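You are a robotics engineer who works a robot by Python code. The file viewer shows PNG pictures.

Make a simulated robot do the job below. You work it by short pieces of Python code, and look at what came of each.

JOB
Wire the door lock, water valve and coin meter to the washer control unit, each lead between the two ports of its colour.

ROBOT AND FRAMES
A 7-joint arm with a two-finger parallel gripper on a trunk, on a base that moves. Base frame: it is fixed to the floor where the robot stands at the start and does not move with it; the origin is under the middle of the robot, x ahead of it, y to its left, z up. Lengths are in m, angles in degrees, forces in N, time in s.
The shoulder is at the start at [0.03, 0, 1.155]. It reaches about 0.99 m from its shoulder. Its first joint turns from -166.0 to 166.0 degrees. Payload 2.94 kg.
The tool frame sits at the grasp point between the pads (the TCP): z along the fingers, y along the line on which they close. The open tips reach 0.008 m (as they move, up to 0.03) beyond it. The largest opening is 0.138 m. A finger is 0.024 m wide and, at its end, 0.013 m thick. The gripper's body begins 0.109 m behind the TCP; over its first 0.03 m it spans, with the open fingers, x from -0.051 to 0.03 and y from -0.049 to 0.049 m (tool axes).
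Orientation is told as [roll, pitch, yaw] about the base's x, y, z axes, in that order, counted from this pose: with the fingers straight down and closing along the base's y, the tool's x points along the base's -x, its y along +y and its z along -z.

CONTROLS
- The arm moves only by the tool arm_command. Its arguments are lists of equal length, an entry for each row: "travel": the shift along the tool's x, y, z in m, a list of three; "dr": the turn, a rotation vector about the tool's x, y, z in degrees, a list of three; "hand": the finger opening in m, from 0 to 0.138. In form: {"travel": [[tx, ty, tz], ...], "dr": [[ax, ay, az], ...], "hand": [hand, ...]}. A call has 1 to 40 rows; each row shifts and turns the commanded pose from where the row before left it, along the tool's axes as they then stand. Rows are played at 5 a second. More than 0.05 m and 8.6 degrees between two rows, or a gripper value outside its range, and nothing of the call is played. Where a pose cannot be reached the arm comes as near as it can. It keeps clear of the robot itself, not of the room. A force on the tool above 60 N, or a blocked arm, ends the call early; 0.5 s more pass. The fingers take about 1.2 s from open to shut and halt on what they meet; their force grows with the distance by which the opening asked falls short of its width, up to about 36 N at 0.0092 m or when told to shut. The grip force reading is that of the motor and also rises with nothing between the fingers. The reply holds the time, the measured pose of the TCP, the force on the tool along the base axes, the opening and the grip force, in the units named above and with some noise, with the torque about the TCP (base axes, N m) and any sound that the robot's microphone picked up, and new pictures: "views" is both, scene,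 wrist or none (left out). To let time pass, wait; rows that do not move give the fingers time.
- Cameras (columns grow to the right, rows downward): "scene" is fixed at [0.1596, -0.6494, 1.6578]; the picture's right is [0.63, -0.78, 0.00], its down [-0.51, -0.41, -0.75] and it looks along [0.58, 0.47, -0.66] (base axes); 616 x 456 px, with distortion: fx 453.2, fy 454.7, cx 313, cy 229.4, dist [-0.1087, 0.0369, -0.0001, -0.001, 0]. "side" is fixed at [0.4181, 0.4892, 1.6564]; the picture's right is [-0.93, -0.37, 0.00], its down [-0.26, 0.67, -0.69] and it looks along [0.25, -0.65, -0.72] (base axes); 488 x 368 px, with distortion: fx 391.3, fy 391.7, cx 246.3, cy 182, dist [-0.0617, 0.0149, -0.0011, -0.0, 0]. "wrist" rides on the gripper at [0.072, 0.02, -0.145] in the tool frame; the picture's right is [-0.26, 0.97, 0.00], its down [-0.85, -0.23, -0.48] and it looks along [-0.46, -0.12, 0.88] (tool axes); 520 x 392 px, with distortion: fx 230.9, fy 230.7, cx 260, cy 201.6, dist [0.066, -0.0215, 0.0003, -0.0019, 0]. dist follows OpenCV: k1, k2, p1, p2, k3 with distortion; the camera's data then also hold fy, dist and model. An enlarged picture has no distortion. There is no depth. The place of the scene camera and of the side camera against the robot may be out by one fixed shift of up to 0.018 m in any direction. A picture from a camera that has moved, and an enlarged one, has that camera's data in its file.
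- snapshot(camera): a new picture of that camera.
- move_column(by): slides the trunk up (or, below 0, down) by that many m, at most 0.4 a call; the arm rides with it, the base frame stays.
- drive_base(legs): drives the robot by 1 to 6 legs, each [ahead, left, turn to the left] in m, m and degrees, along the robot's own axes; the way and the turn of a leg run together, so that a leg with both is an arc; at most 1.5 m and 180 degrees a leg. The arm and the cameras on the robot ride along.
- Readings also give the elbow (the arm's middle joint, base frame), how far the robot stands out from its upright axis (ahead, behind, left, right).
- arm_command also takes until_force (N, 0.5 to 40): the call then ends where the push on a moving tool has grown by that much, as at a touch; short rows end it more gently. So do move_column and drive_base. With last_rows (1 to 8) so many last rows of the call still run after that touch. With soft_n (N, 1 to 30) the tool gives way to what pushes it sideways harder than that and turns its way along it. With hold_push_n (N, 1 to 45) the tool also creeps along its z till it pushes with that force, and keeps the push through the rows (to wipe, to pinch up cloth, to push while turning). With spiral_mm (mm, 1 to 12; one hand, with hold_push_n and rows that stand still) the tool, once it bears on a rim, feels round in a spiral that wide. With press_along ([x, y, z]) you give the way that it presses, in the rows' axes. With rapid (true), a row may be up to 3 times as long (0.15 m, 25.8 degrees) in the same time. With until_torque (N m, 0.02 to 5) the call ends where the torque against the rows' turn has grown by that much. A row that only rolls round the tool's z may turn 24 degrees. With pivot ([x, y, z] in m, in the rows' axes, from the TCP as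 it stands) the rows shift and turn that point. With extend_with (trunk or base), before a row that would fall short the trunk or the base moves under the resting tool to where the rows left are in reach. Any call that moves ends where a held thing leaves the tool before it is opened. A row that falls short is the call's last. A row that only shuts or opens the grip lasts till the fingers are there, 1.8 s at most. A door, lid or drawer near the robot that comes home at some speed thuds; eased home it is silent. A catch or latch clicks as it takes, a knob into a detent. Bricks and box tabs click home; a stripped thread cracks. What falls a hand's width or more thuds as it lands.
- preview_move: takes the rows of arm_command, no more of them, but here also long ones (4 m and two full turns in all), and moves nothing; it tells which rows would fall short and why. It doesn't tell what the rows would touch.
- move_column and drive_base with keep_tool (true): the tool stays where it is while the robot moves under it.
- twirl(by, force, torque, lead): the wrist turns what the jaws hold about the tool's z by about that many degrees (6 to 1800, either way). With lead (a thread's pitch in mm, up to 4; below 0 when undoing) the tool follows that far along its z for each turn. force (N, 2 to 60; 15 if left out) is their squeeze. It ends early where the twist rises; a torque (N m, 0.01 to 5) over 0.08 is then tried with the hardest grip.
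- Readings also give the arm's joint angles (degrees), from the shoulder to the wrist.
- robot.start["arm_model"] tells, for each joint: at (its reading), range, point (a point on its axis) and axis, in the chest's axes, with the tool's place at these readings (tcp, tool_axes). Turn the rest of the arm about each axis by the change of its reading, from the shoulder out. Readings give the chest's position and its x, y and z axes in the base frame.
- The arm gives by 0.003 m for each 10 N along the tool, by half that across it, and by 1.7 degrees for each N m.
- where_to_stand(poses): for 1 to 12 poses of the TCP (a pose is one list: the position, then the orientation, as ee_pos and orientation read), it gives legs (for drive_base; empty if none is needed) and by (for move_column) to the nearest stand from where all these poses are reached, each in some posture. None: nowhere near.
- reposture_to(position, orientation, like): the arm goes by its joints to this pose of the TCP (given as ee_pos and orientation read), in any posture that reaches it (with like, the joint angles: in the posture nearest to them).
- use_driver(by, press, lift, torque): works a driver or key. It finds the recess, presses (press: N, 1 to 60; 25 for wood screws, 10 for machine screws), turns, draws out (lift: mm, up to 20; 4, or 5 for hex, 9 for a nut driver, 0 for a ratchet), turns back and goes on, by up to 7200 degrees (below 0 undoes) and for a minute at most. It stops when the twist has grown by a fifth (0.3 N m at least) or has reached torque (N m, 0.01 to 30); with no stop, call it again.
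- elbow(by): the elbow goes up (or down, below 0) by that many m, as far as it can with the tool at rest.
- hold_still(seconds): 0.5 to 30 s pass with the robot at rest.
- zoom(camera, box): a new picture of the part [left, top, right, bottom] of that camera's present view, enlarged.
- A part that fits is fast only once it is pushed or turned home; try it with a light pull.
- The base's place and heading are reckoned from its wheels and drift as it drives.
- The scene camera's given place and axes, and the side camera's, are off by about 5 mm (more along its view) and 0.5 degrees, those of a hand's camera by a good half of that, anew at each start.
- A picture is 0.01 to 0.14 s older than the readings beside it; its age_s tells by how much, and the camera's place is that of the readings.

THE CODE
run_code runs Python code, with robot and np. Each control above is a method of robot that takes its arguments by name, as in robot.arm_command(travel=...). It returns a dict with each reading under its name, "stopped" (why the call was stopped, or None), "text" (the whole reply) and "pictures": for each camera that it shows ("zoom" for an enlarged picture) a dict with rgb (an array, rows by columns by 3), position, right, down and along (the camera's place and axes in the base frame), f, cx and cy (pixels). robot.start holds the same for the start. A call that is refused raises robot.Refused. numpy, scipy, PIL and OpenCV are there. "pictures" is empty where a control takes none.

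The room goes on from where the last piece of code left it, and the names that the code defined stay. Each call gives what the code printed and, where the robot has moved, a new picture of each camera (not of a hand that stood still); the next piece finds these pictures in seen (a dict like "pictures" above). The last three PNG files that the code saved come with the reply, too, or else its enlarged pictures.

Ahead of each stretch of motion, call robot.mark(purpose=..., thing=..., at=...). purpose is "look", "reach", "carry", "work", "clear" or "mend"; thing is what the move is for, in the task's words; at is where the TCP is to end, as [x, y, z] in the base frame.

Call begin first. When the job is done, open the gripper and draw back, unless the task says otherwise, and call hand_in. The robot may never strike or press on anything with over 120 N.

Request:
begin()

```text
The code runs in /workdir/runs/start0.
t: 0.0
ee_pos: [0.3972, -0.1143, 1.2742]
orientation: [0.0, 0.0, -0.1]
force: [-0.5, -0.3, 0.4]
ft_torque: [-0.04, -0.02, -0.01]
gripper_width: 0.1377
finger_force: 0.0
joint angles: [15.3, 0.0, -2.0, 90.3, 0.0, 89.7, -17.3]
elbow: [0.0622, -0.0093, 1.5149]
trunk travel left (down, up): [-0.375, 0.079]
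robot x, y, heading: [-0.0005, -0.0002, -0.1]
stands out: [0.448, 0.283, 0.283, 0.283]
chest position: [0.0001, 0.0, 1.1548]
chest axes: [[1.0, 0.0, 0.0], [0.0, 1.0, 0.0], [0.0, 0.0, 1.0]]
at 0 s; pictures: scene, wrist, side
```

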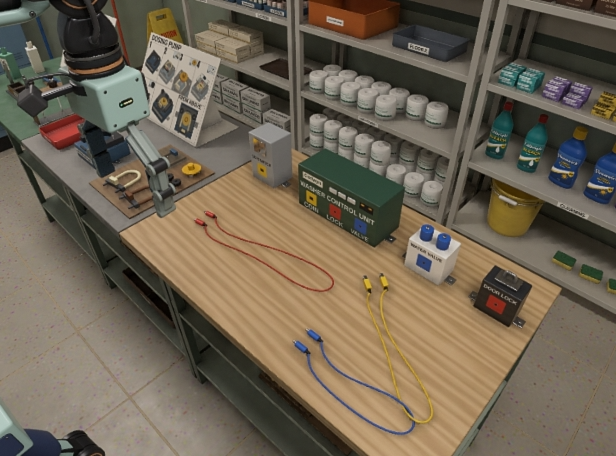

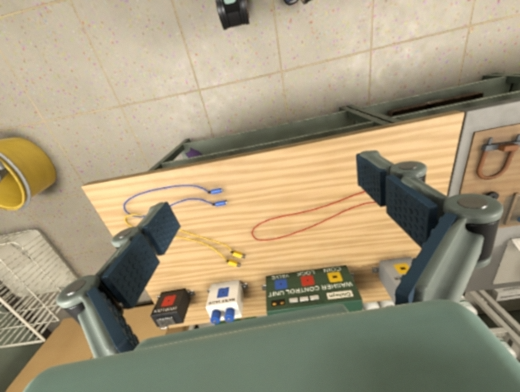

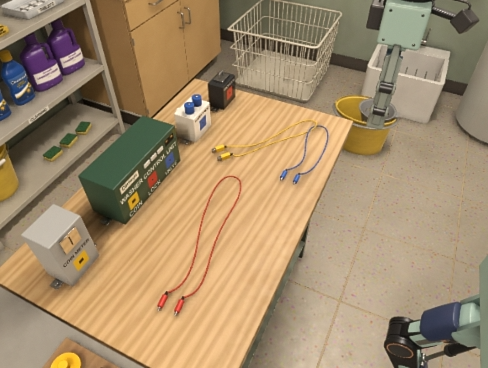

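```python
import json
print({k:(v if k not in('pictures',) else list(v)) for k,v in robot.start.items()})
for c,p in robot.start['pictures'].items():
    print(c,{k:(v if k!='rgb' else v.shape) for k,v in p.items()})
from PIL import Image
z1=robot.zoom(camera='scene',box=[240,110,420,250])
z2=robot.zoom(camera='scene',box=[390,210,550,330])
z3=robot.zoom(camera='scene',box=[280,250,420,370])
print({k:(v if k!='rgb' else v.shape) for k,v in z1['pictures']['zoom'].items()})
print(z1['text'])
```

```text
{'stopped': None, 'text': 't: 0.0\nee_pos: [0.3972, -0.1143, 1.2742]\norientation: [0.0, 0.0, -0.1]\nforce: [-0.5, -0.3, 0.4]\nft_torque: [-0.04, -0.02, -0.01]\ngripper_width: 0.1377\nfinger_force: 0.0\njoint angles: [15.3, 0.0, -2.0, 90.3, 0.0, 89.7, -17.3]\nelbow: [0.0622, -0.0093, 1.5149]\ntrunk travel left (down, up): [-0.375, 0.079]\nrobot x, y, heading: [-0.0005, -0.0002, -0.1]\nstands out: [0.448, 0.283, 0.283, 0.283]\nchest position: [0.0001, 0.0, 1.1548]\nchest axes: [[1.0, 0.0, 0.0], [0.0, 1.0, 0.0], [0.0, 0.0, 1.0]]', 't': 0.0, 'ee_pos': [0.3972, -0.1143, 1.2742], 'orientation': [0.0, 0.0, -0.1], 'force': [-0.5, -0.3, 0.4], 'ft_torque': [-0.04, -0.02, -0.01], 'gripper_width': 0.1377, 'finger_force': 0.0, 'joint angles': [15.3, 0.0, -2.0, 90.3, 0.0, 89.7, -17.3], 'elbow': [0.0622, -0.0093, 1.5149], 'trunk travel left (down, up)': [-0.375, 0.079], 'robot x, y, heading': [-0.0005, -0.0002, -0.1], 'stands out': [0.448, 0.283, 0.283, 0.283], 'chest position': [0.0001, 0.0, 1.1548], 'chest axes': [[1.0, 0.0, 0.0], [0.0, 1.0, 0.0], [0.0, 0.0, 1.0]], 'pictures': ['scene', 'wrist', 'side'], 'arm_model': {'at': [15.32, 0.0, -1.95, 90.32, -0.01, 89.67, -17.28], 'range': [[-164.0, 164.0], [-84.0, 118.0], [-147.0, 147.0], [2.0, 147.0], [-164.0, 164.0], [-115.0, 115.0], [-172.0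, 172.0]], 'point': [[0.03, 0.0, -0.14], [0.03, 0.0, 0.0], [0.03, 0.0, 0.108], [0.0627, -0.0102, 0.36], [0.1698, -0.0435, 0.3936], [0.3971, -0.1141, 0.3922], [0.3971, -0.1141, 0.3222]], 'axis': [[0.0, 0.0, -1.0], [0.2642, 0.9645, 0.0], [0.0, 0.0, 1.0], [0.2969, 0.9549, 0.0], [0.9549, -0.2969, -0.0057], [0.2969, 0.9549, -0.0001], [0.0001, -0.0001, -1.0]], 'slides': [False, False, False, False, False, False, False], 'tcp': [0.3971, -0.1142, 0.1202], 'tool_axes': [[-1.0, -0.0001, -0.0001], [-0.0001, 1.0, -0.0001], [0.0001, -0.0001, -1.0]]}}
scene {'position': array([ 0.1596, -0.6494,  1.6578]), 'right': array([ 0.629 , -0.7774,  0.    ]), 'down': array([-0.5123, -0.4145, -0.7522]), 'along': array([ 0.5848,  0.4731, -0.6589]), 'f': 453.2, 'cx': 313.0, 'cy': 229.4, 'fy': 454.7, 'dist': array([-1.087e-01,  3.690e-02, -1.000e-04, -1.000e-03,  0.000e+00]), 'model': 'radial', 'age_s': 0.073, 'rgb': (456, 616, 3)}
wrist {'position': array([ 0.325 , -0.0938,  1.4182]), 'right': array([2.604e-01, 9.655e-01, 3.000e-04]), 'down': array([ 0.8494, -0.2292,  0.4756]), 'along': array([ 0.4592, -0.1236, -0.8797]), 'f': 230.9, 'cx': 260.0, 'cy': 201.6, 'fy': 230.7, 'dist': array([ 0.066 , -0.0215,  0.0003, -0.0019,  0.    ]), 'model': 'radial', 'age_s': 0.095, 'rgb': (392, 520, 3)}
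side {'position': array([0.4181, 0.4892, 1.6564]), 'right': array([-0.9305, -0.3664,  0.    ]), 'down': array([-0.264 ,  0.6705, -0.6933]), 'along': array([ 0.254 , -0.6451, -0.7206]), 'f': 391.3, 'cx': 246.3, 'cy': 182.0, 'fy': 391.7, 'dist': array([-0.0617,  0.0149, -0.0011, -0.    ,  0.    ]), 'model': 'radial', 'age_s': 0.079, 'rgb': (368, 488, 3)}
{'position': array([ 0.1596, -0.6494,  1.6578]), 'right': array([ 0.629 , -0.7774,  0.    ]), 'down': array([-0.5123, -0.4145, -0.7522]), 'along': array([ 0.5848,  0.4731, -0.6589]), 'f': 1460.8, 'cx': 251.7, 'cy': 388.8, 'age_s': 0.073, 'rgb': (456, 616, 3)}
3.22 times; it has an f, cx and cy of its own
at 0 s; pictures: 002_zoom.png, 003_zoom.png, 004_zoom.png
```

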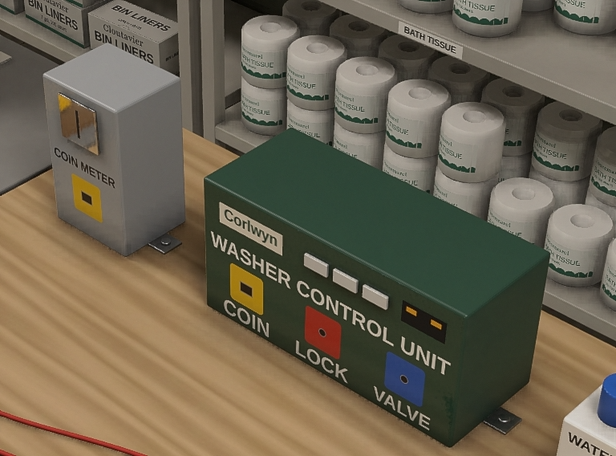

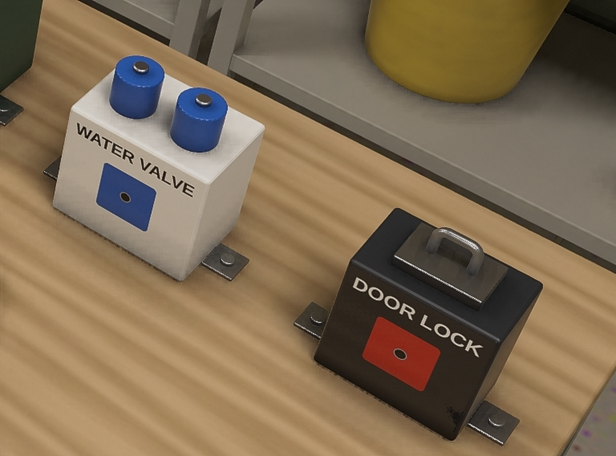

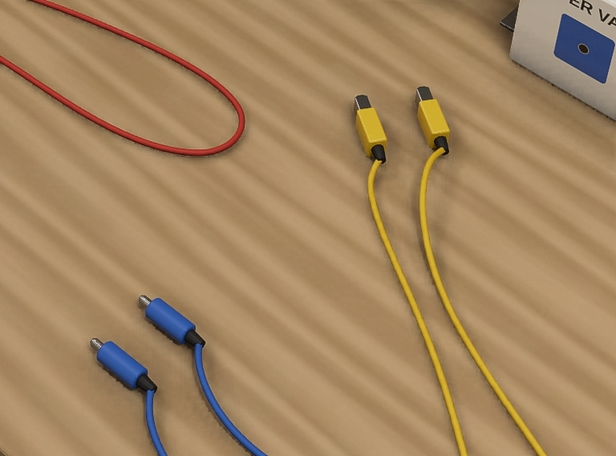

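```python
import cv2
Z={}
def zoom(name,cam,cx,cy,w):
    W,H={'scene':(616,456),'side':(488,368),'wrist':(520,392)}[cam]
    h=w*H/W
    r=robot.zoom(camera=cam,box=[cx-w/2,cy-h/2,cx+w/2,cy+h/2])
    Z[name]=r['pictures']['zoom']
    return Z[name]
def save(name,fn=None,s=2):
    im=Image.fromarray(Z[name]['rgb'])
    im=im.resize((im.width*s,im.height*s),Image.LANCZOS)
    im.save(fn or name+'.png')
zoom('sc_coin','scene',270,165,100);save('sc_coin')
zoom('sc_cu','scene',337,210,100);save('sc_cu')
zoom('sc_yp','scene',376,285,100);save('sc_yp')
print(Z['sc_coin']['f'])
```

```text
2763.4
at 0 s; pictures: sc_coin.png, sc_cu.png, sc_yp.png
```

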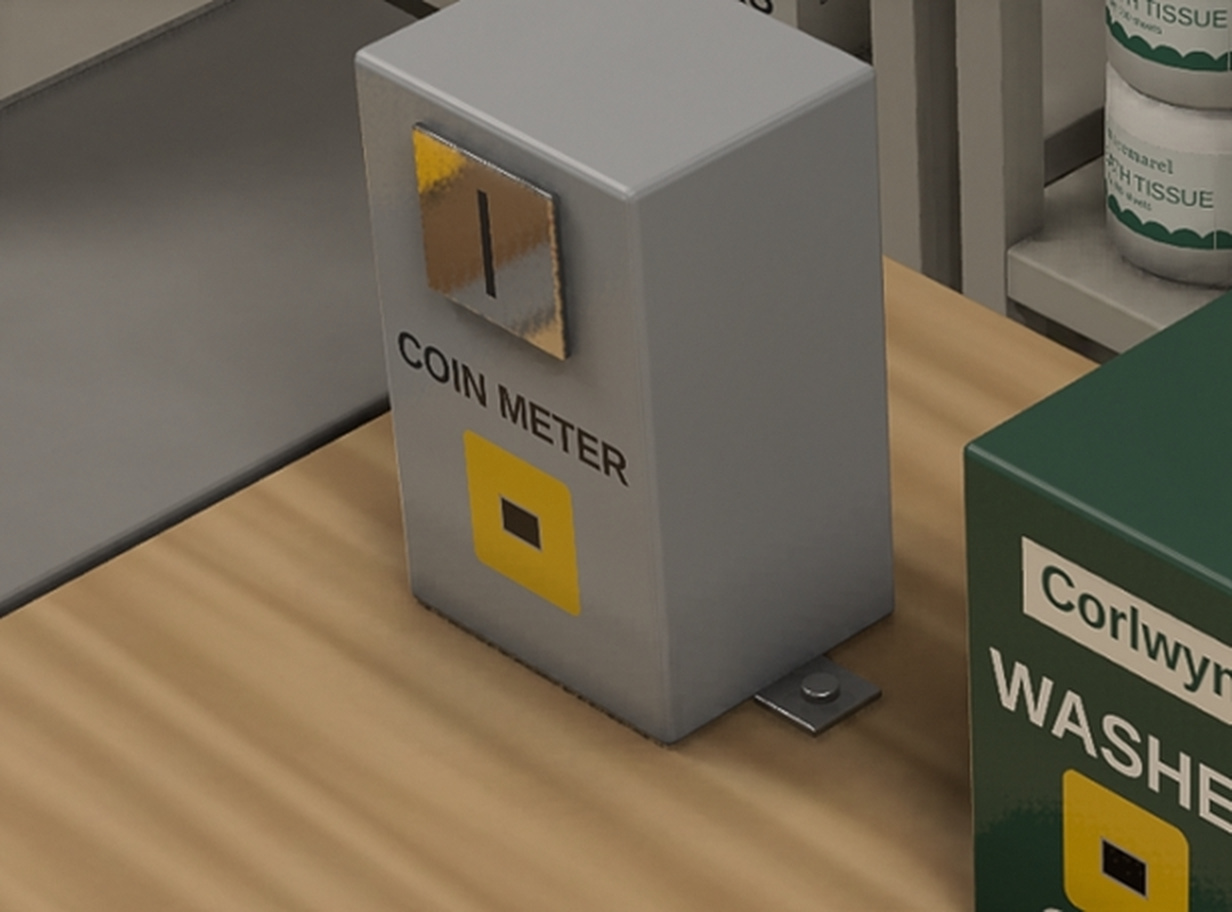

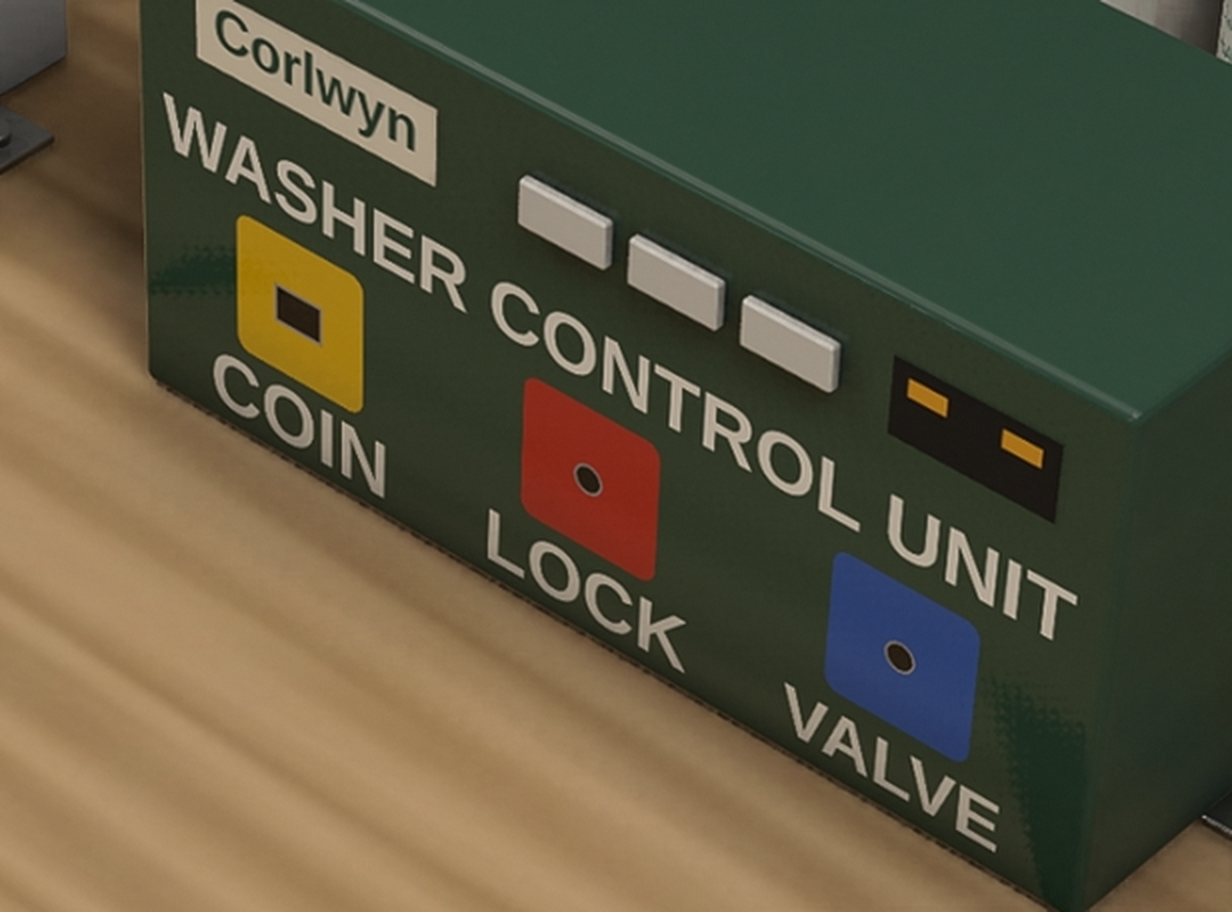

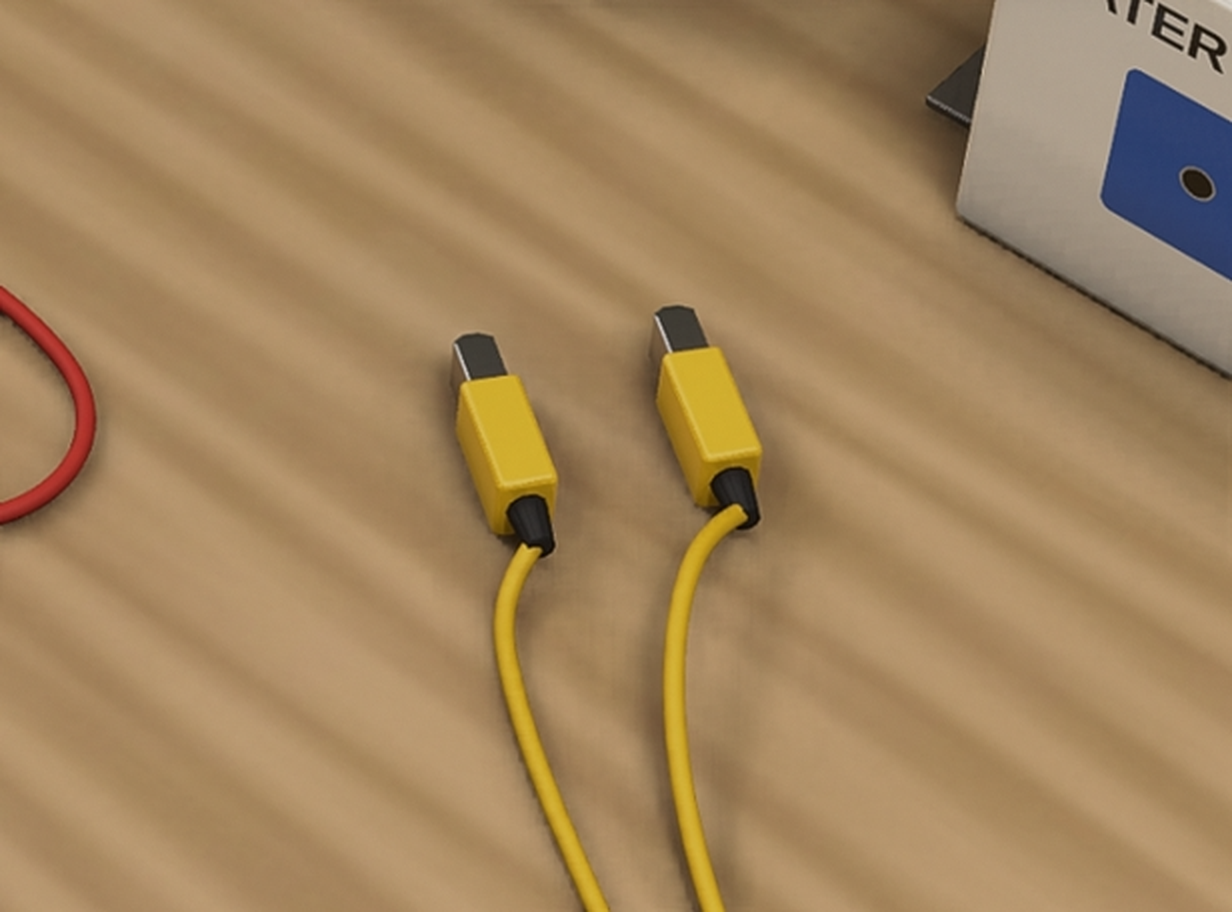

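```python
zoom('sd_coin','side',75,255,82);save('sd_coin')
zoom('sd_cu','side',150,180,82);save('sd_cu')
zoom('sd_yp','side',222,140,82);save('sd_yp')
```

```text
at 0 s; pictures: sd_coin.png, sd_cu.png, sd_yp.png
```

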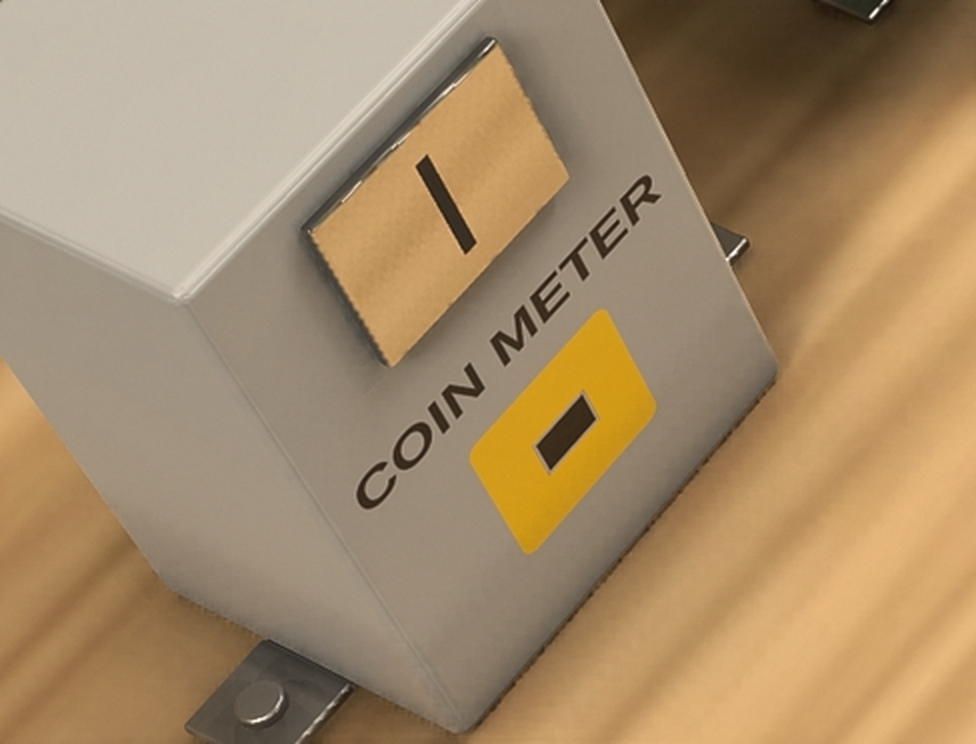

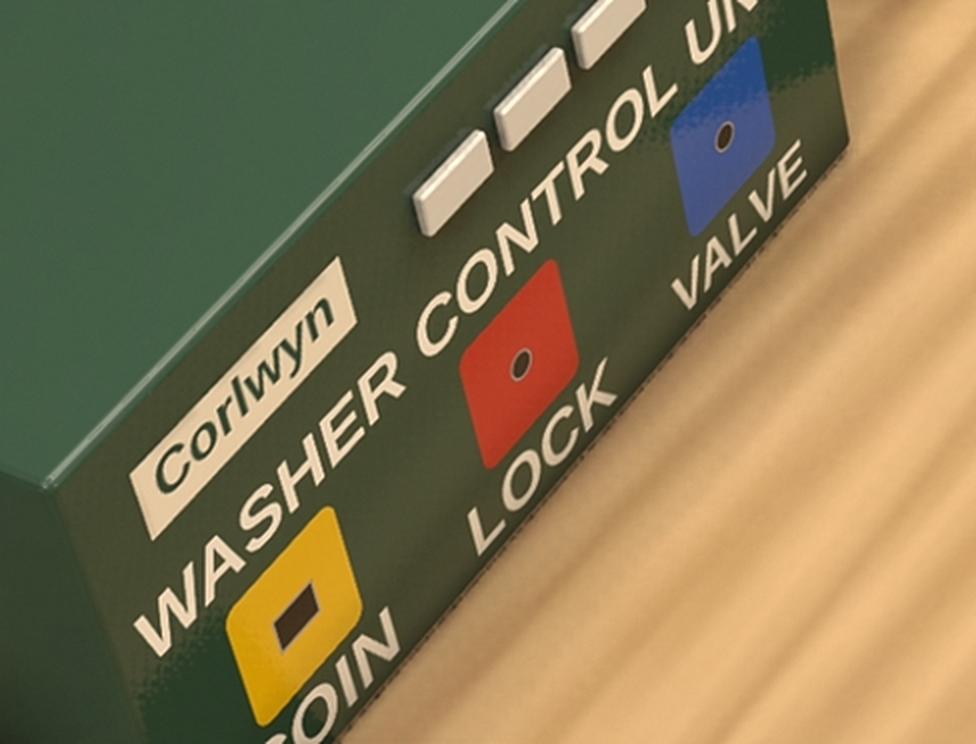

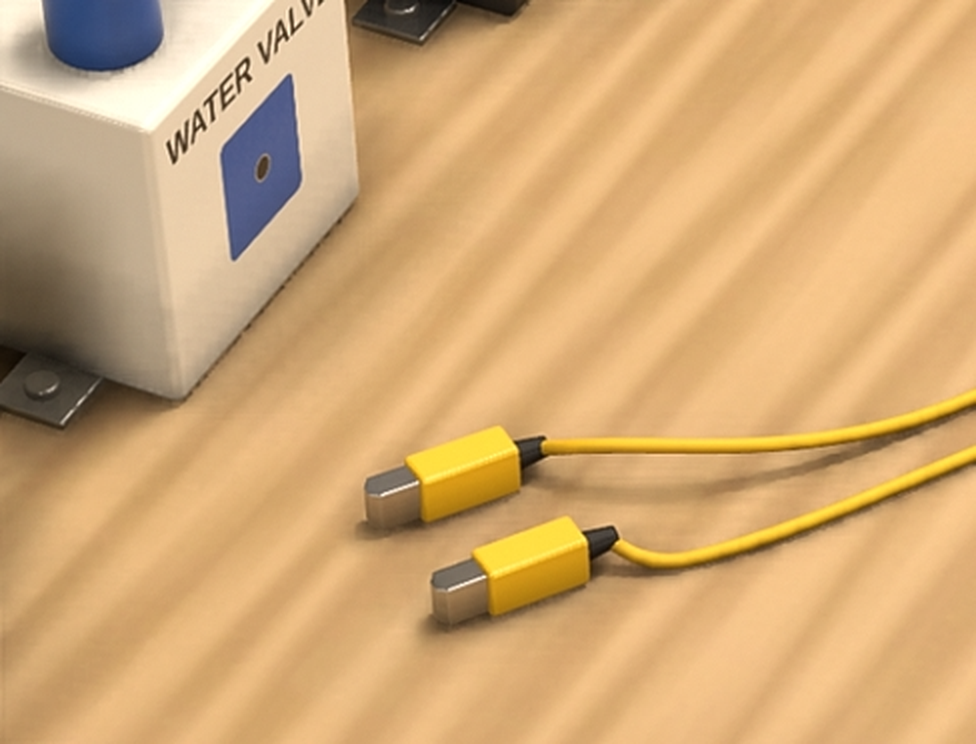

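```python
zoom('sd_vl','side',210,105,82);save('sd_vl')
zoom('sd_bp','side',290,170,82);save('sd_bp')
zoom('sd_rp','side',172,298,82);save('sd_rp')
```

```text
at 0 s; pictures: sd_vl.png, sd_bp.png, sd_rp.png
```

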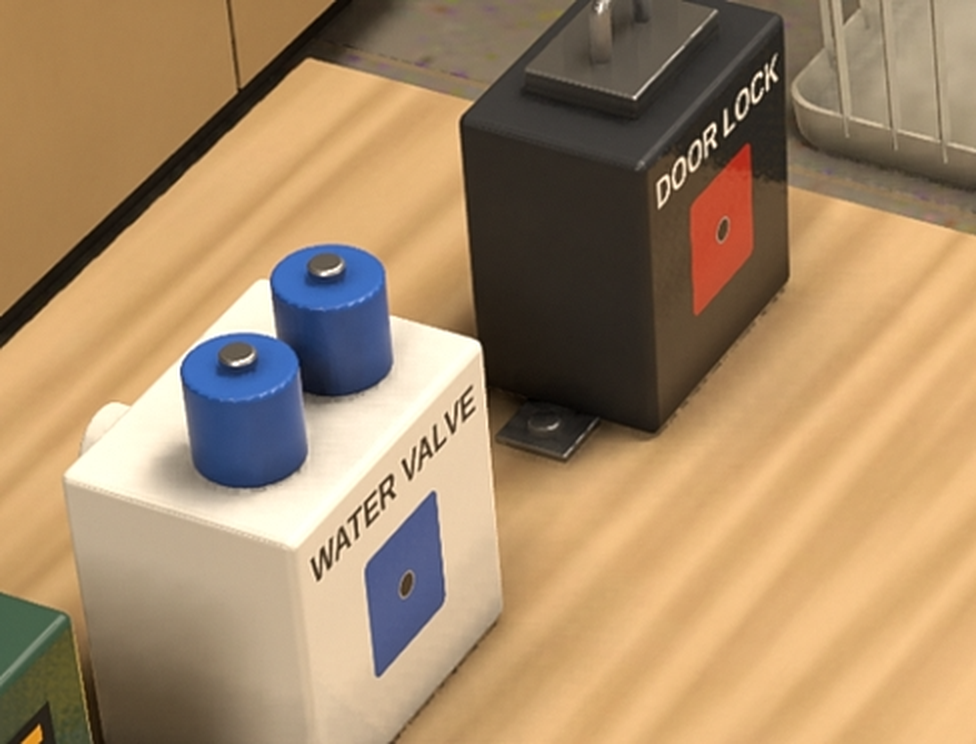

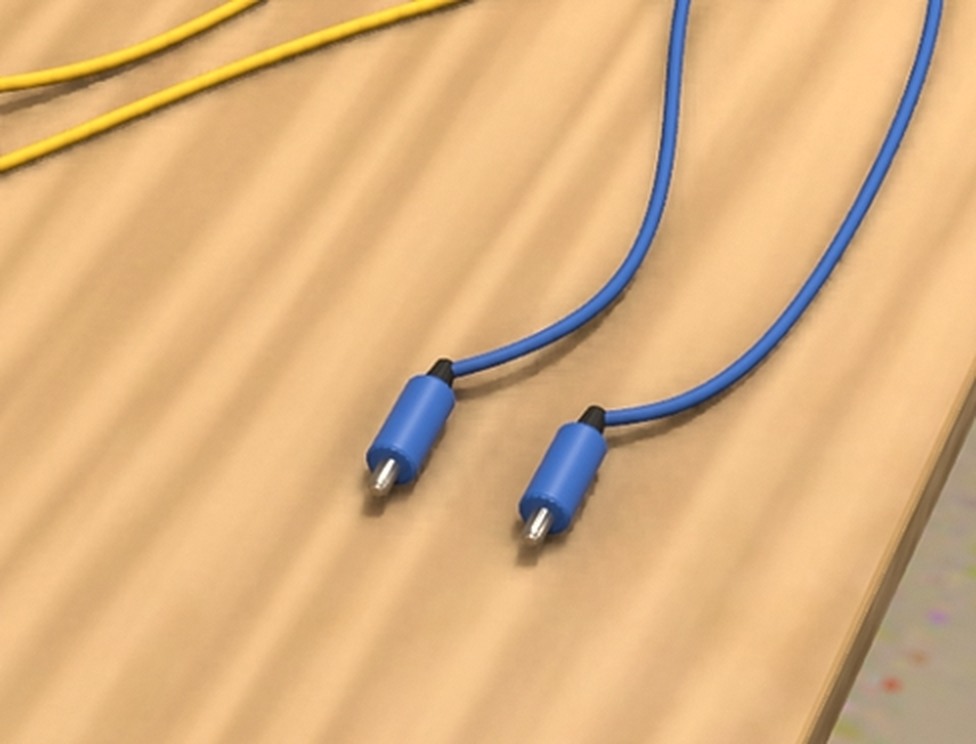

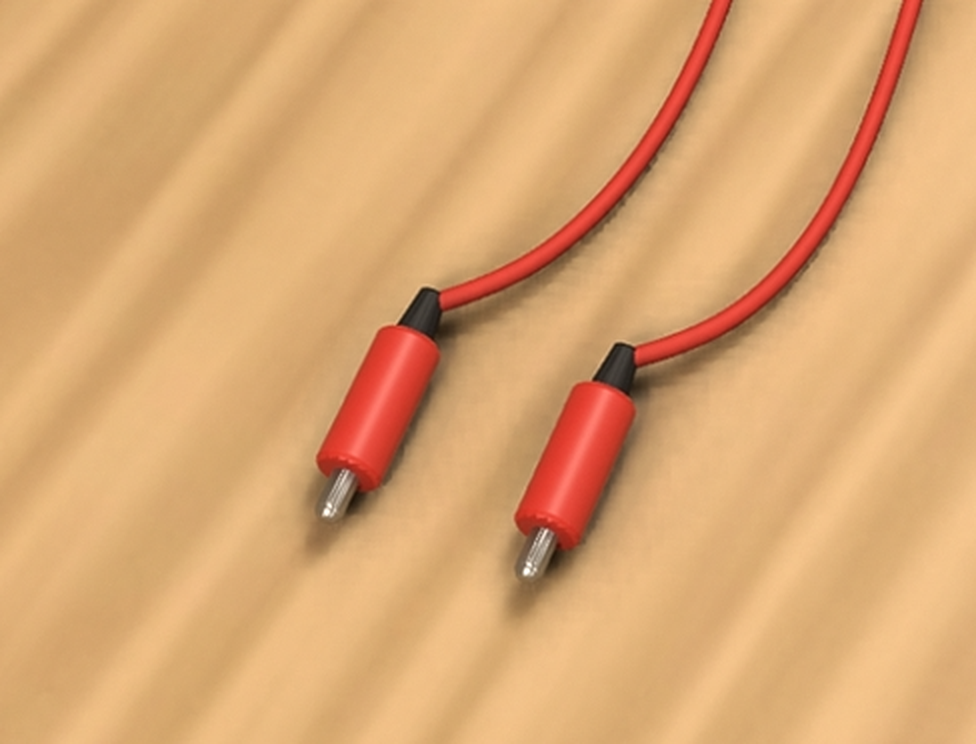

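```python
zoom('sc_vl','scene',462,280,130);save('sc_vl')
zoom('sc_bp','scene',310,343,100);save('sc_bp')
zoom('sc_rp','scene',210,220,100);save('sc_rp')
```

```text
at 0 s; pictures: sc_vl.png, sc_bp.png, sc_rp.png
```

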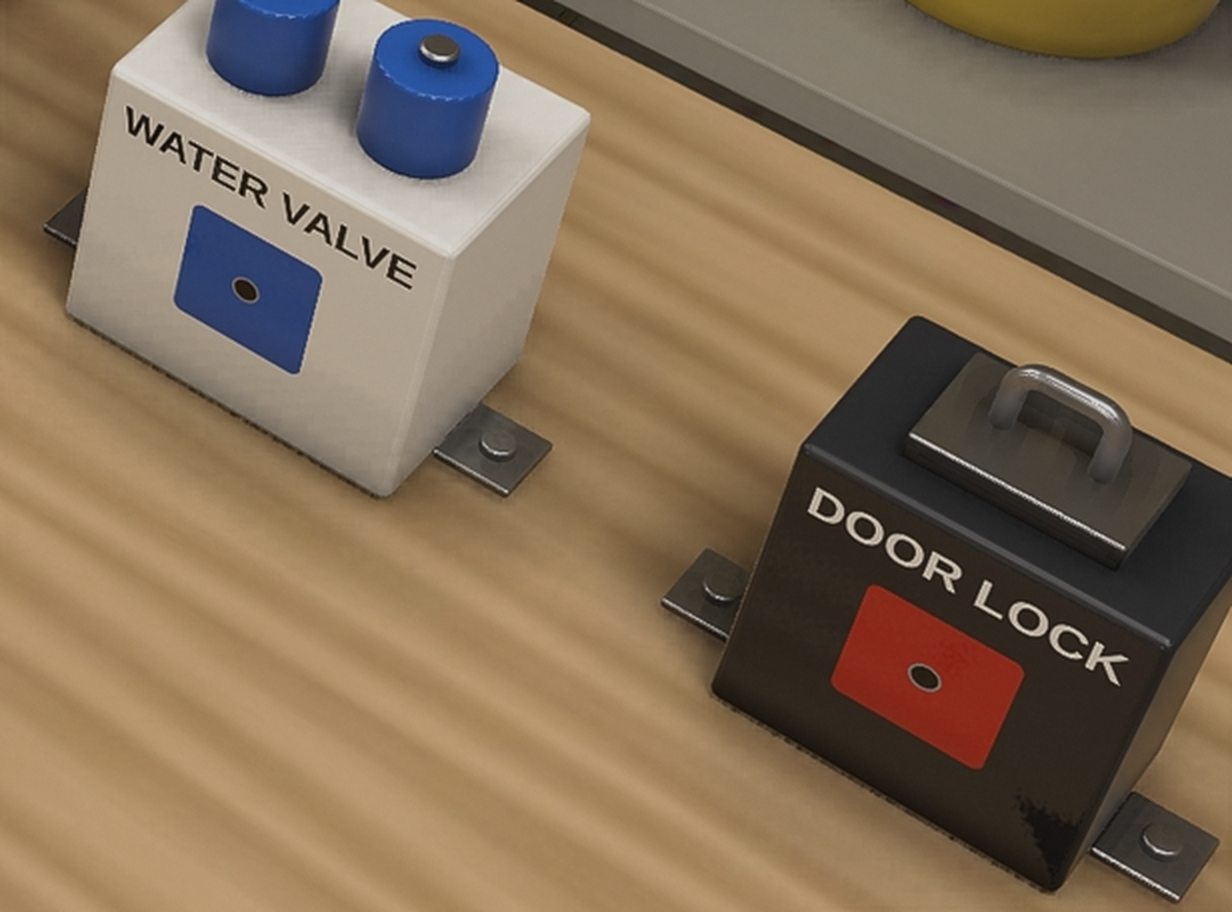

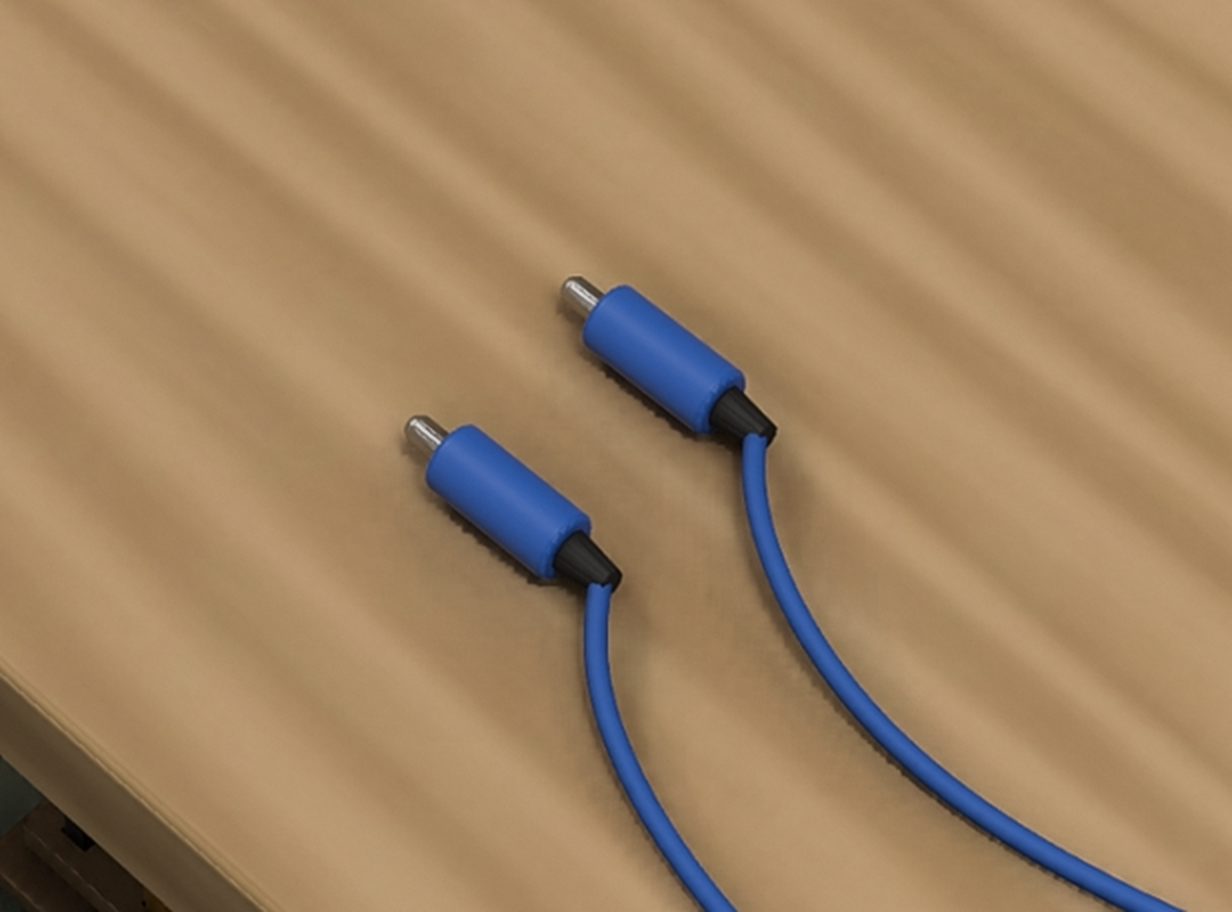

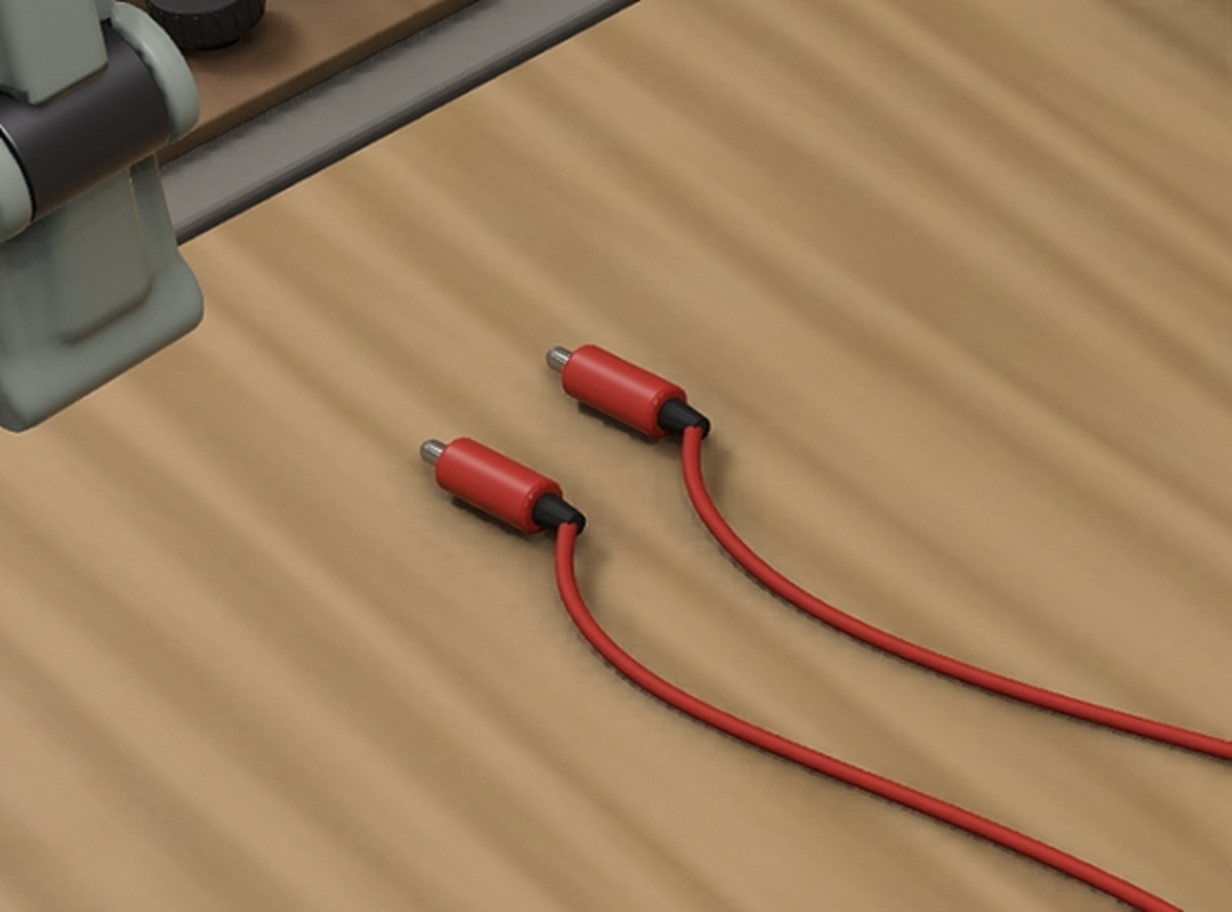

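```python
def ray(p,u,v,s=2):
    if isinstance(p,str): p=Z[p]
    u=(u+0.5)/s-0.5; v=(v+0.5)/s-0.5
    if 'dist' in p and p.get('dist') is not None:
        K=np.array([[p['f'],0,p['cx']],[0,p.get('fy',p['f']),p['cy']],[0,0,1]])
        x,y=cv2.undistortPoints(np.array([[[u,v]]],float),K,np.array(p['dist']))[0,0]
    else:
        x=(u-p['cx'])/p['f']; y=(v-p['cy'])/p['f']
    d=x*np.array(p['right'])+y*np.array(p['down'])+np.array(p['along'])
    return np.array(p['position']),d/np.linalg.norm(d)
def tri(*rays):
    A=np.zeros((3,3));b=np.zeros(3)
    for o,d in rays:
        M=np.eye(3)-np.outer(d,d);A+=M;b+=M@o
    X=np.linalg.solve(A,b)
    return X,[np.linalg.norm(np.cross(X-o,d)) for o,d in rays]
def plane(r,axis,val):
    o,d=r; return o+d*(val-o[axis])/d[axis]
obs={
'coin':(('sc_coin',521,524),('sd_coin',566,431)),
'cuY':(('sc_cu',298,314),('sd_cu',297,616)),
'cuR':(('sc_cu',588,480),('sd_cu',521,364)),
'cuB':(('sc_cu',899,657),('sd_cu',724,136)),
'valve':(('sc_vl',245,290),('sd_vl',406,583)),
'lock':(('sc_vl',924,677),('sd_vl',723,230)),
'valve_corner_bl':(('sc_vl',68,312),('sd_yp',178,402)),
'valve_corner_br':(('sc_vl',386,497),('sd_yp',358,198)),
'lock_bl':(('sc_vl',713,693),('sd_vl',655,432)),
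'lock_br':(('sc_vl',1056,893),('sd_vl',789,282)),
'coin_bl':(('sc_coin',413,596),('sd_coin',462,735)),
'coin_br':(('sc_coin',670,745),('sd_coin',777,374)),
'coin_tl':(('sc_coin',357,58),('sd_coin',180,302)),
'cu_tl':(('sc_coin',968,450),('sd_cu',45,487)),
'r1tip':(('sc_rp',552,355),('sd_rp',327,513)),
'r1end':(('sc_rp',703,427),('sd_rp',430,294)),
'r2tip':(('sc_rp',425,448),('sd_rp',528,573)),
'r2end':(('sc_rp',578,522),('sd_rp',625,350)),
'b1tip':(('sc_bp',570,286),('sd_bp',379,490)),
'b1end':(('sc_bp',766,436),('sd_bp',445,364)),
'b2tip':(('sc_bp',414,424),('sd_bp',531,539)),
'b2end':(('sc_bp',611,582),('sd_bp',596,411)),
'y1end':(('sc_yp',748,518),('sd_yp',545,445)),
'y2end':(('sc_yp',541,547),('sd_yp',616,536)),
'y1_toprear_left':(('sc_yp',706,461),('sd_yp',519,452)),
'y1_topfront_left':(('sc_yp',664,355),('sd_yp',421,484)),
'y1_toprear_right':(('sc_yp',761,452),('sd_yp',501,425)),
'y1_topfront_right':(('sc_yp',719,347),('sd_yp',405,459)),
'y1_botrear_left':(('sc_yp',698,505),('sd_yp',521,489)),
'y1_botfront_left':(('sc_yp',657,401),('sd_yp',424,523)),
'y2_toprear_left':(('sc_yp',500,489),('sd_yp',588,543)),
'y2_topfront_left':(('sc_yp',462,383),('sd_yp',488,576)),
'y2_toprear_right':(('sc_yp',556,480),('sd_yp',570,515)),
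'y2_topfront_right':(('sc_yp',517,375),('sd_yp',472,549)),
'y2_botrear_left':(('sc_yp',494,534),('sd_yp',589,582)),
'y2_botfront_left':(('sc_yp',456,428),('sd_yp',492,616)),
}
P={}
for k,(a,b) in obs.items():
    X,e=tri(ray(*a),ray(*b));P[k]=X
    print(k,X.round(4),np.round(e[0]*2000,1))
```

```text
coin [0.9428 0.1804 0.9011] 0.0
cuY [ 0.9303 -0.0197  0.8996] 0.2
cuR [ 0.9253 -0.1051  0.8986] 0.7
cuB [ 0.92   -0.1904  0.898 ] 1.0
valve [ 0.9078 -0.3818  0.8969] 2.0
lock [ 0.8959 -0.5686  0.8954] 2.1
valve_corner_bl [ 0.9129 -0.3328  0.8527] 1.4
valve_corner_br [ 0.9066 -0.4314  0.8517] 0.4
lock_bl [ 0.9002 -0.5251  0.8517] 2.6
lock_br [ 0.8952 -0.6138  0.8499] 1.3
coin_bl [0.9476 0.2273 0.8571] 0.1
coin_br [0.942 0.134 0.856] 0.7
coin_tl [0.9472 0.2275 1.0093] 1.5
cu_tl [0.9358 0.0289 0.9879] 0.0
r1tip [0.7331 0.2053 0.8634] 2.3
r1end [0.7379 0.1597 0.8624] 1.9
r2tip [0.6932 0.202  0.8633] 2.7
r2end [0.6981 0.1563 0.8624] 2.0
b1tip [ 0.6092 -0.2685  0.8581] 3.4
b1end [ 0.6068 -0.315   0.8584] 4.6
b2tip [ 0.5702 -0.266   0.8582] 4.2
b2end [ 0.5674 -0.3127  0.8584] 4.9
y1end [ 0.8113 -0.3454  0.8592] 2.2
y2end [ 0.78   -0.319   0.8598] 2.2
y1_toprear_left [ 0.8134 -0.3339  0.8655] 2.1
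y1_topfront_left [ 0.8316 -0.3129  0.8657] 2.3
y1_toprear_right [ 0.8216 -0.3411  0.8662] 2.4
y1_topfront_right [ 0.8397 -0.3202  0.866 ] 1.8
y1_botrear_left [ 0.8133 -0.3337  0.8529] 2.2
y1_botfront_left [ 0.8316 -0.3128  0.8524] 2.2
y2_toprear_left [ 0.7826 -0.3075  0.866 ] 2.5
y2_topfront_left [ 0.8008 -0.2866  0.8661] 3.0
y2_toprear_right [ 0.7906 -0.3148  0.8668] 2.6
y2_topfront_right [ 0.8086 -0.294   0.8667] 2.6
y2_botrear_left [ 0.7827 -0.3073  0.8528] 2.4
y2_botfront_left [ 0.8005 -0.2864  0.853 ] 2.4
at 0 s; pictures: none, as the robot has not moved
```

```python
def crop(name,u,v,w,fn,s=2,out=900):
    im=Image.fromarray(Z[name]['rgb'])
    k=out/w
    # coordinates u,v,w in the s-times picture
    box=((u-w/2)/s,(v-w/2)/s,(u+w/2)/s,(v+w/2)/s)
    im.resize((out,out),Image.BICUBIC,box=box).save(fn)
    print(fn,'origin',u-w/2,v-w/2,'scale',k)
crop('sd_yp',480,530,300,'a.png')
crop('sc_yp',600,430,360,'b.png')
crop('sd_coin',566,431,150,'c.png')
```

```text
a.png origin 330.0 380.0 scale 3.0
b.png origin 420.0 250.0 scale 2.5
c.png origin 491.0 356.0 scale 6.0
at 0 s; pictures: a.png, b.png, c.png
```

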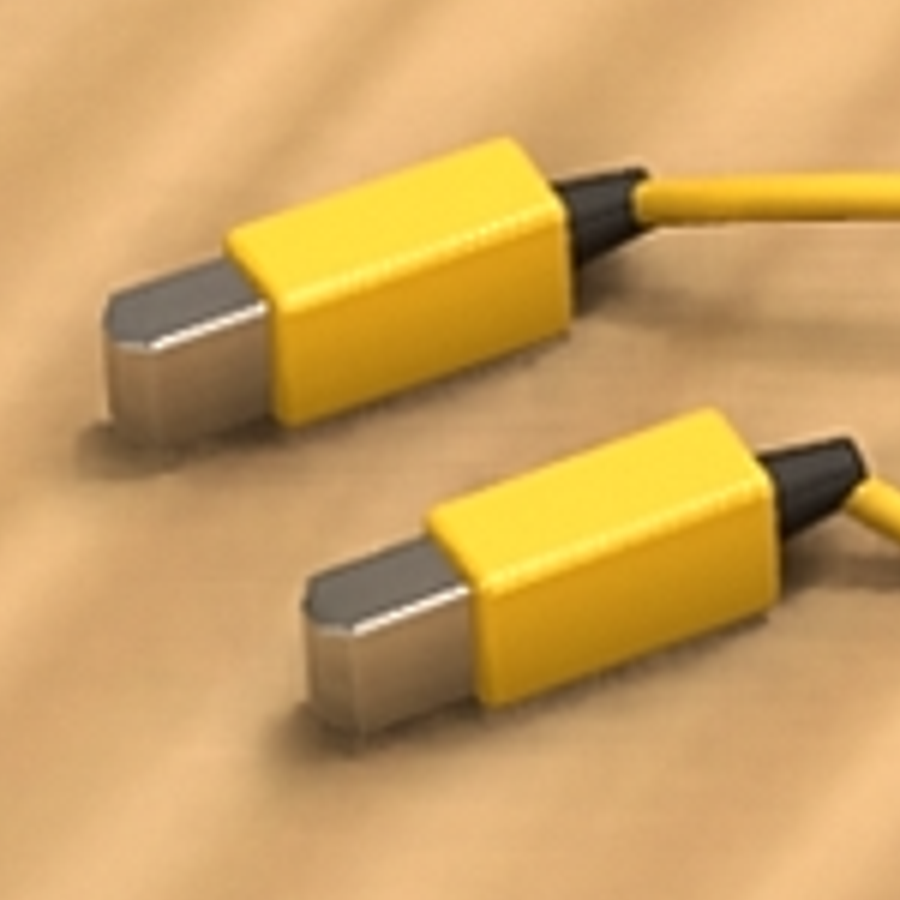

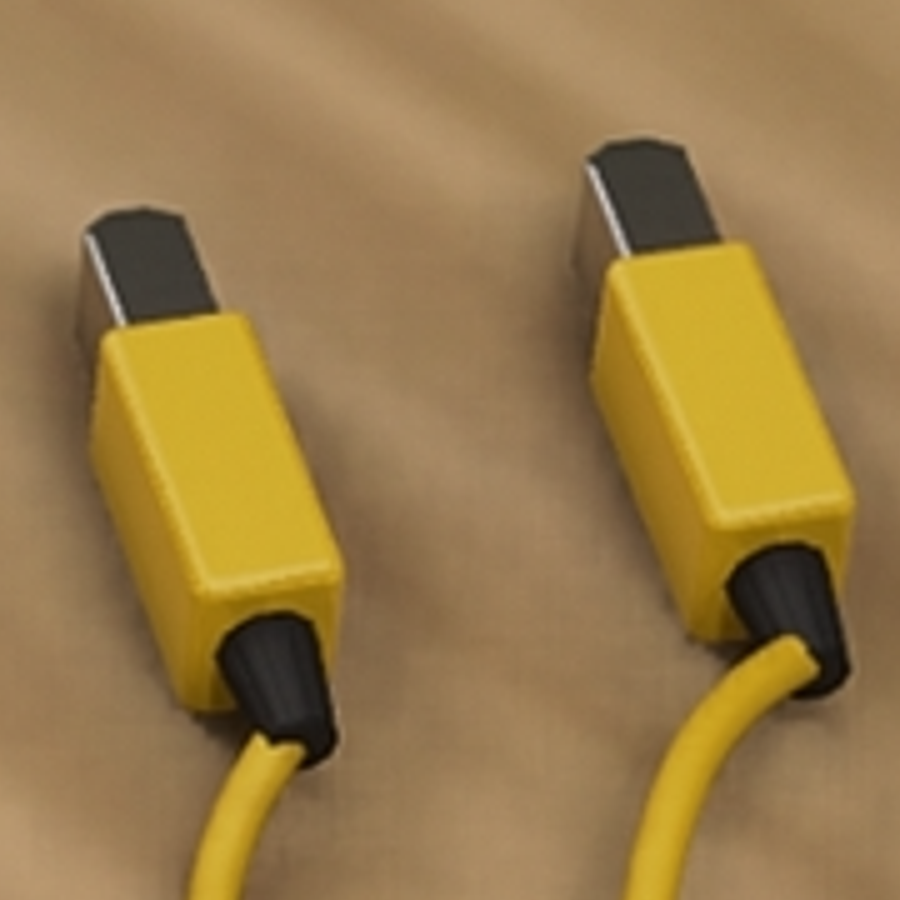

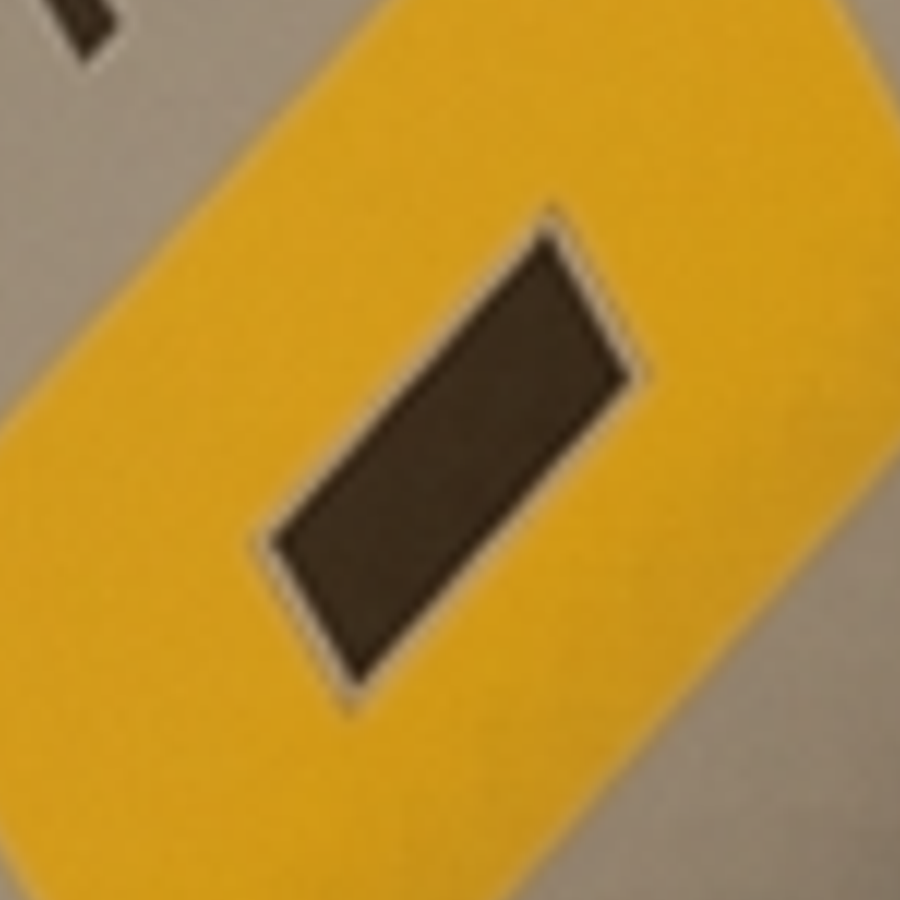

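```python
def planeN(r,p0,n):
    o,d=r; return o+d*((p0-o)@n)/(d@n)
yawP=np.radians(-3.55); nP=np.array([np.cos(yawP),np.sin(yawP),0]); tP=np.array([-nP[1],nP[0],0])
for u,v in [(548,230),(630,376),(358,688),(270,542)]:
    X=planeN(ray('sd_coin',491+u/6,356+v/6),P['coin'],nP)-P['coin']; print('port',round(X@tP*1e3,1),round(X[2]*1e3,1))
ax=P['y2_topfront_left']-P['y2_toprear_left'];ax[2]=0;ax/=np.linalg.norm(ax);lt=np.array([-ax[1],ax[0],0])
print('yaw',np.degrees(np.arctan2(ax[1],ax[0])))
c0=(P['y2_topfront_left']+P['y2_topfront_right'])/2
for nm,(u,v) in dict(nt=(355,632),nb=(357,738),nt_r=(468,590)).items():
    X=planeN(ray('sd_yp',330+u/3,380+v/3),c0+lt*0.004,lt)-c0; print(nm,round(X@ax*1e3,1),round(X[2]*1e3,1))
for nm,(u,v) in dict(bt=(483,590),bb=(490,712),rt=(772,487),rb=(778,606)).items():
    X=planeN(ray('sd_yp',330+u/3,380+v/3),c0+lt*0.006,lt)-c0; print(nm,round(X@ax*1e3,1),round(X[2]*1e3,1))
for nm,(u,v) in dict(l=(85,235),r=(183,217),t1=(110,212),t2=(150,207),bl=(122,328),br=(218,312)).items():
    X=plane(ray('sc_yp',420+u/2.5,250+v/2.5),2,0.865)-c0; print(nm,round(X@ax*1e3,1),round(X@lt*1e3,1))
```

```text
port -6.5 4.0
port -6.5 -4.8
port 6.6 -5.0
port 6.7 4.0
yaw 48.88258746106395
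nt 11.7 -0.0
nb 12.1 -12.0
nt_r 1.2 0.3
bt 0.7 1.7
bb 0.7 -12.2
rt -26.2 2.2
rb -26.3 -11.5
l 10.1 5.3
r 10.6 -2.8
t1 12.1 2.7
t2 12.1 -0.5
bl 0.1 4.9
br 0.5 -2.8
at 0 s; pictures: none, as the robot has not moved
```

```python
zoom('sc_g','scene',115,130,240);save('sc_g')
zoom('sd_g','side',405,65,170);save('sd_g')
zoom('w0','wrist',260,196,520);save('w0')
```

```text
Traceback (most recent call last):
  File "code9", line 1, in <module>
    zoom('sc_g','scene',115,130,240);save('sc_g')
    ~~~~^^^^^^^^^^^^^^^^^^^^^^^^^^^^
  File "code2", line 6, in zoom
    r=robot.zoom(camera=cam,box=[cx-w/2,cy-h/2,cx+w/2,cy+h/2])
Refused: -5.0 is not a number from 0 to 616
at 0 s; pictures: none, as the robot has not moved
```

```python
def zoom(name,cam,cx,cy,w):
    W,H={'scene':(616,456),'side':(488,368),'wrist':(520,392)}[cam]
    h=w*H/W
    cx=min(max(cx,w/2),W-w/2); cy=min(max(cy,h/2),H-h/2)
    r=robot.zoom(camera=cam,box=[float(max(0,cx-w/2)),float(max(0,cy-h/2)),float(min(W,cx+w/2)),float(min(H,cy+h/2))])
    Z[name]=r['pictures']['zoom']
    return Z[name]
zoom('sc_g','scene',115,130,240);save('sc_g')
zoom('sd_g','side',405,65,170);save('sd_g')
zoom('w0','wrist',260,196,520);save('w0')
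```

```text
at 0 s; pictures: sc_g.png, sd_g.png, w0.png
```

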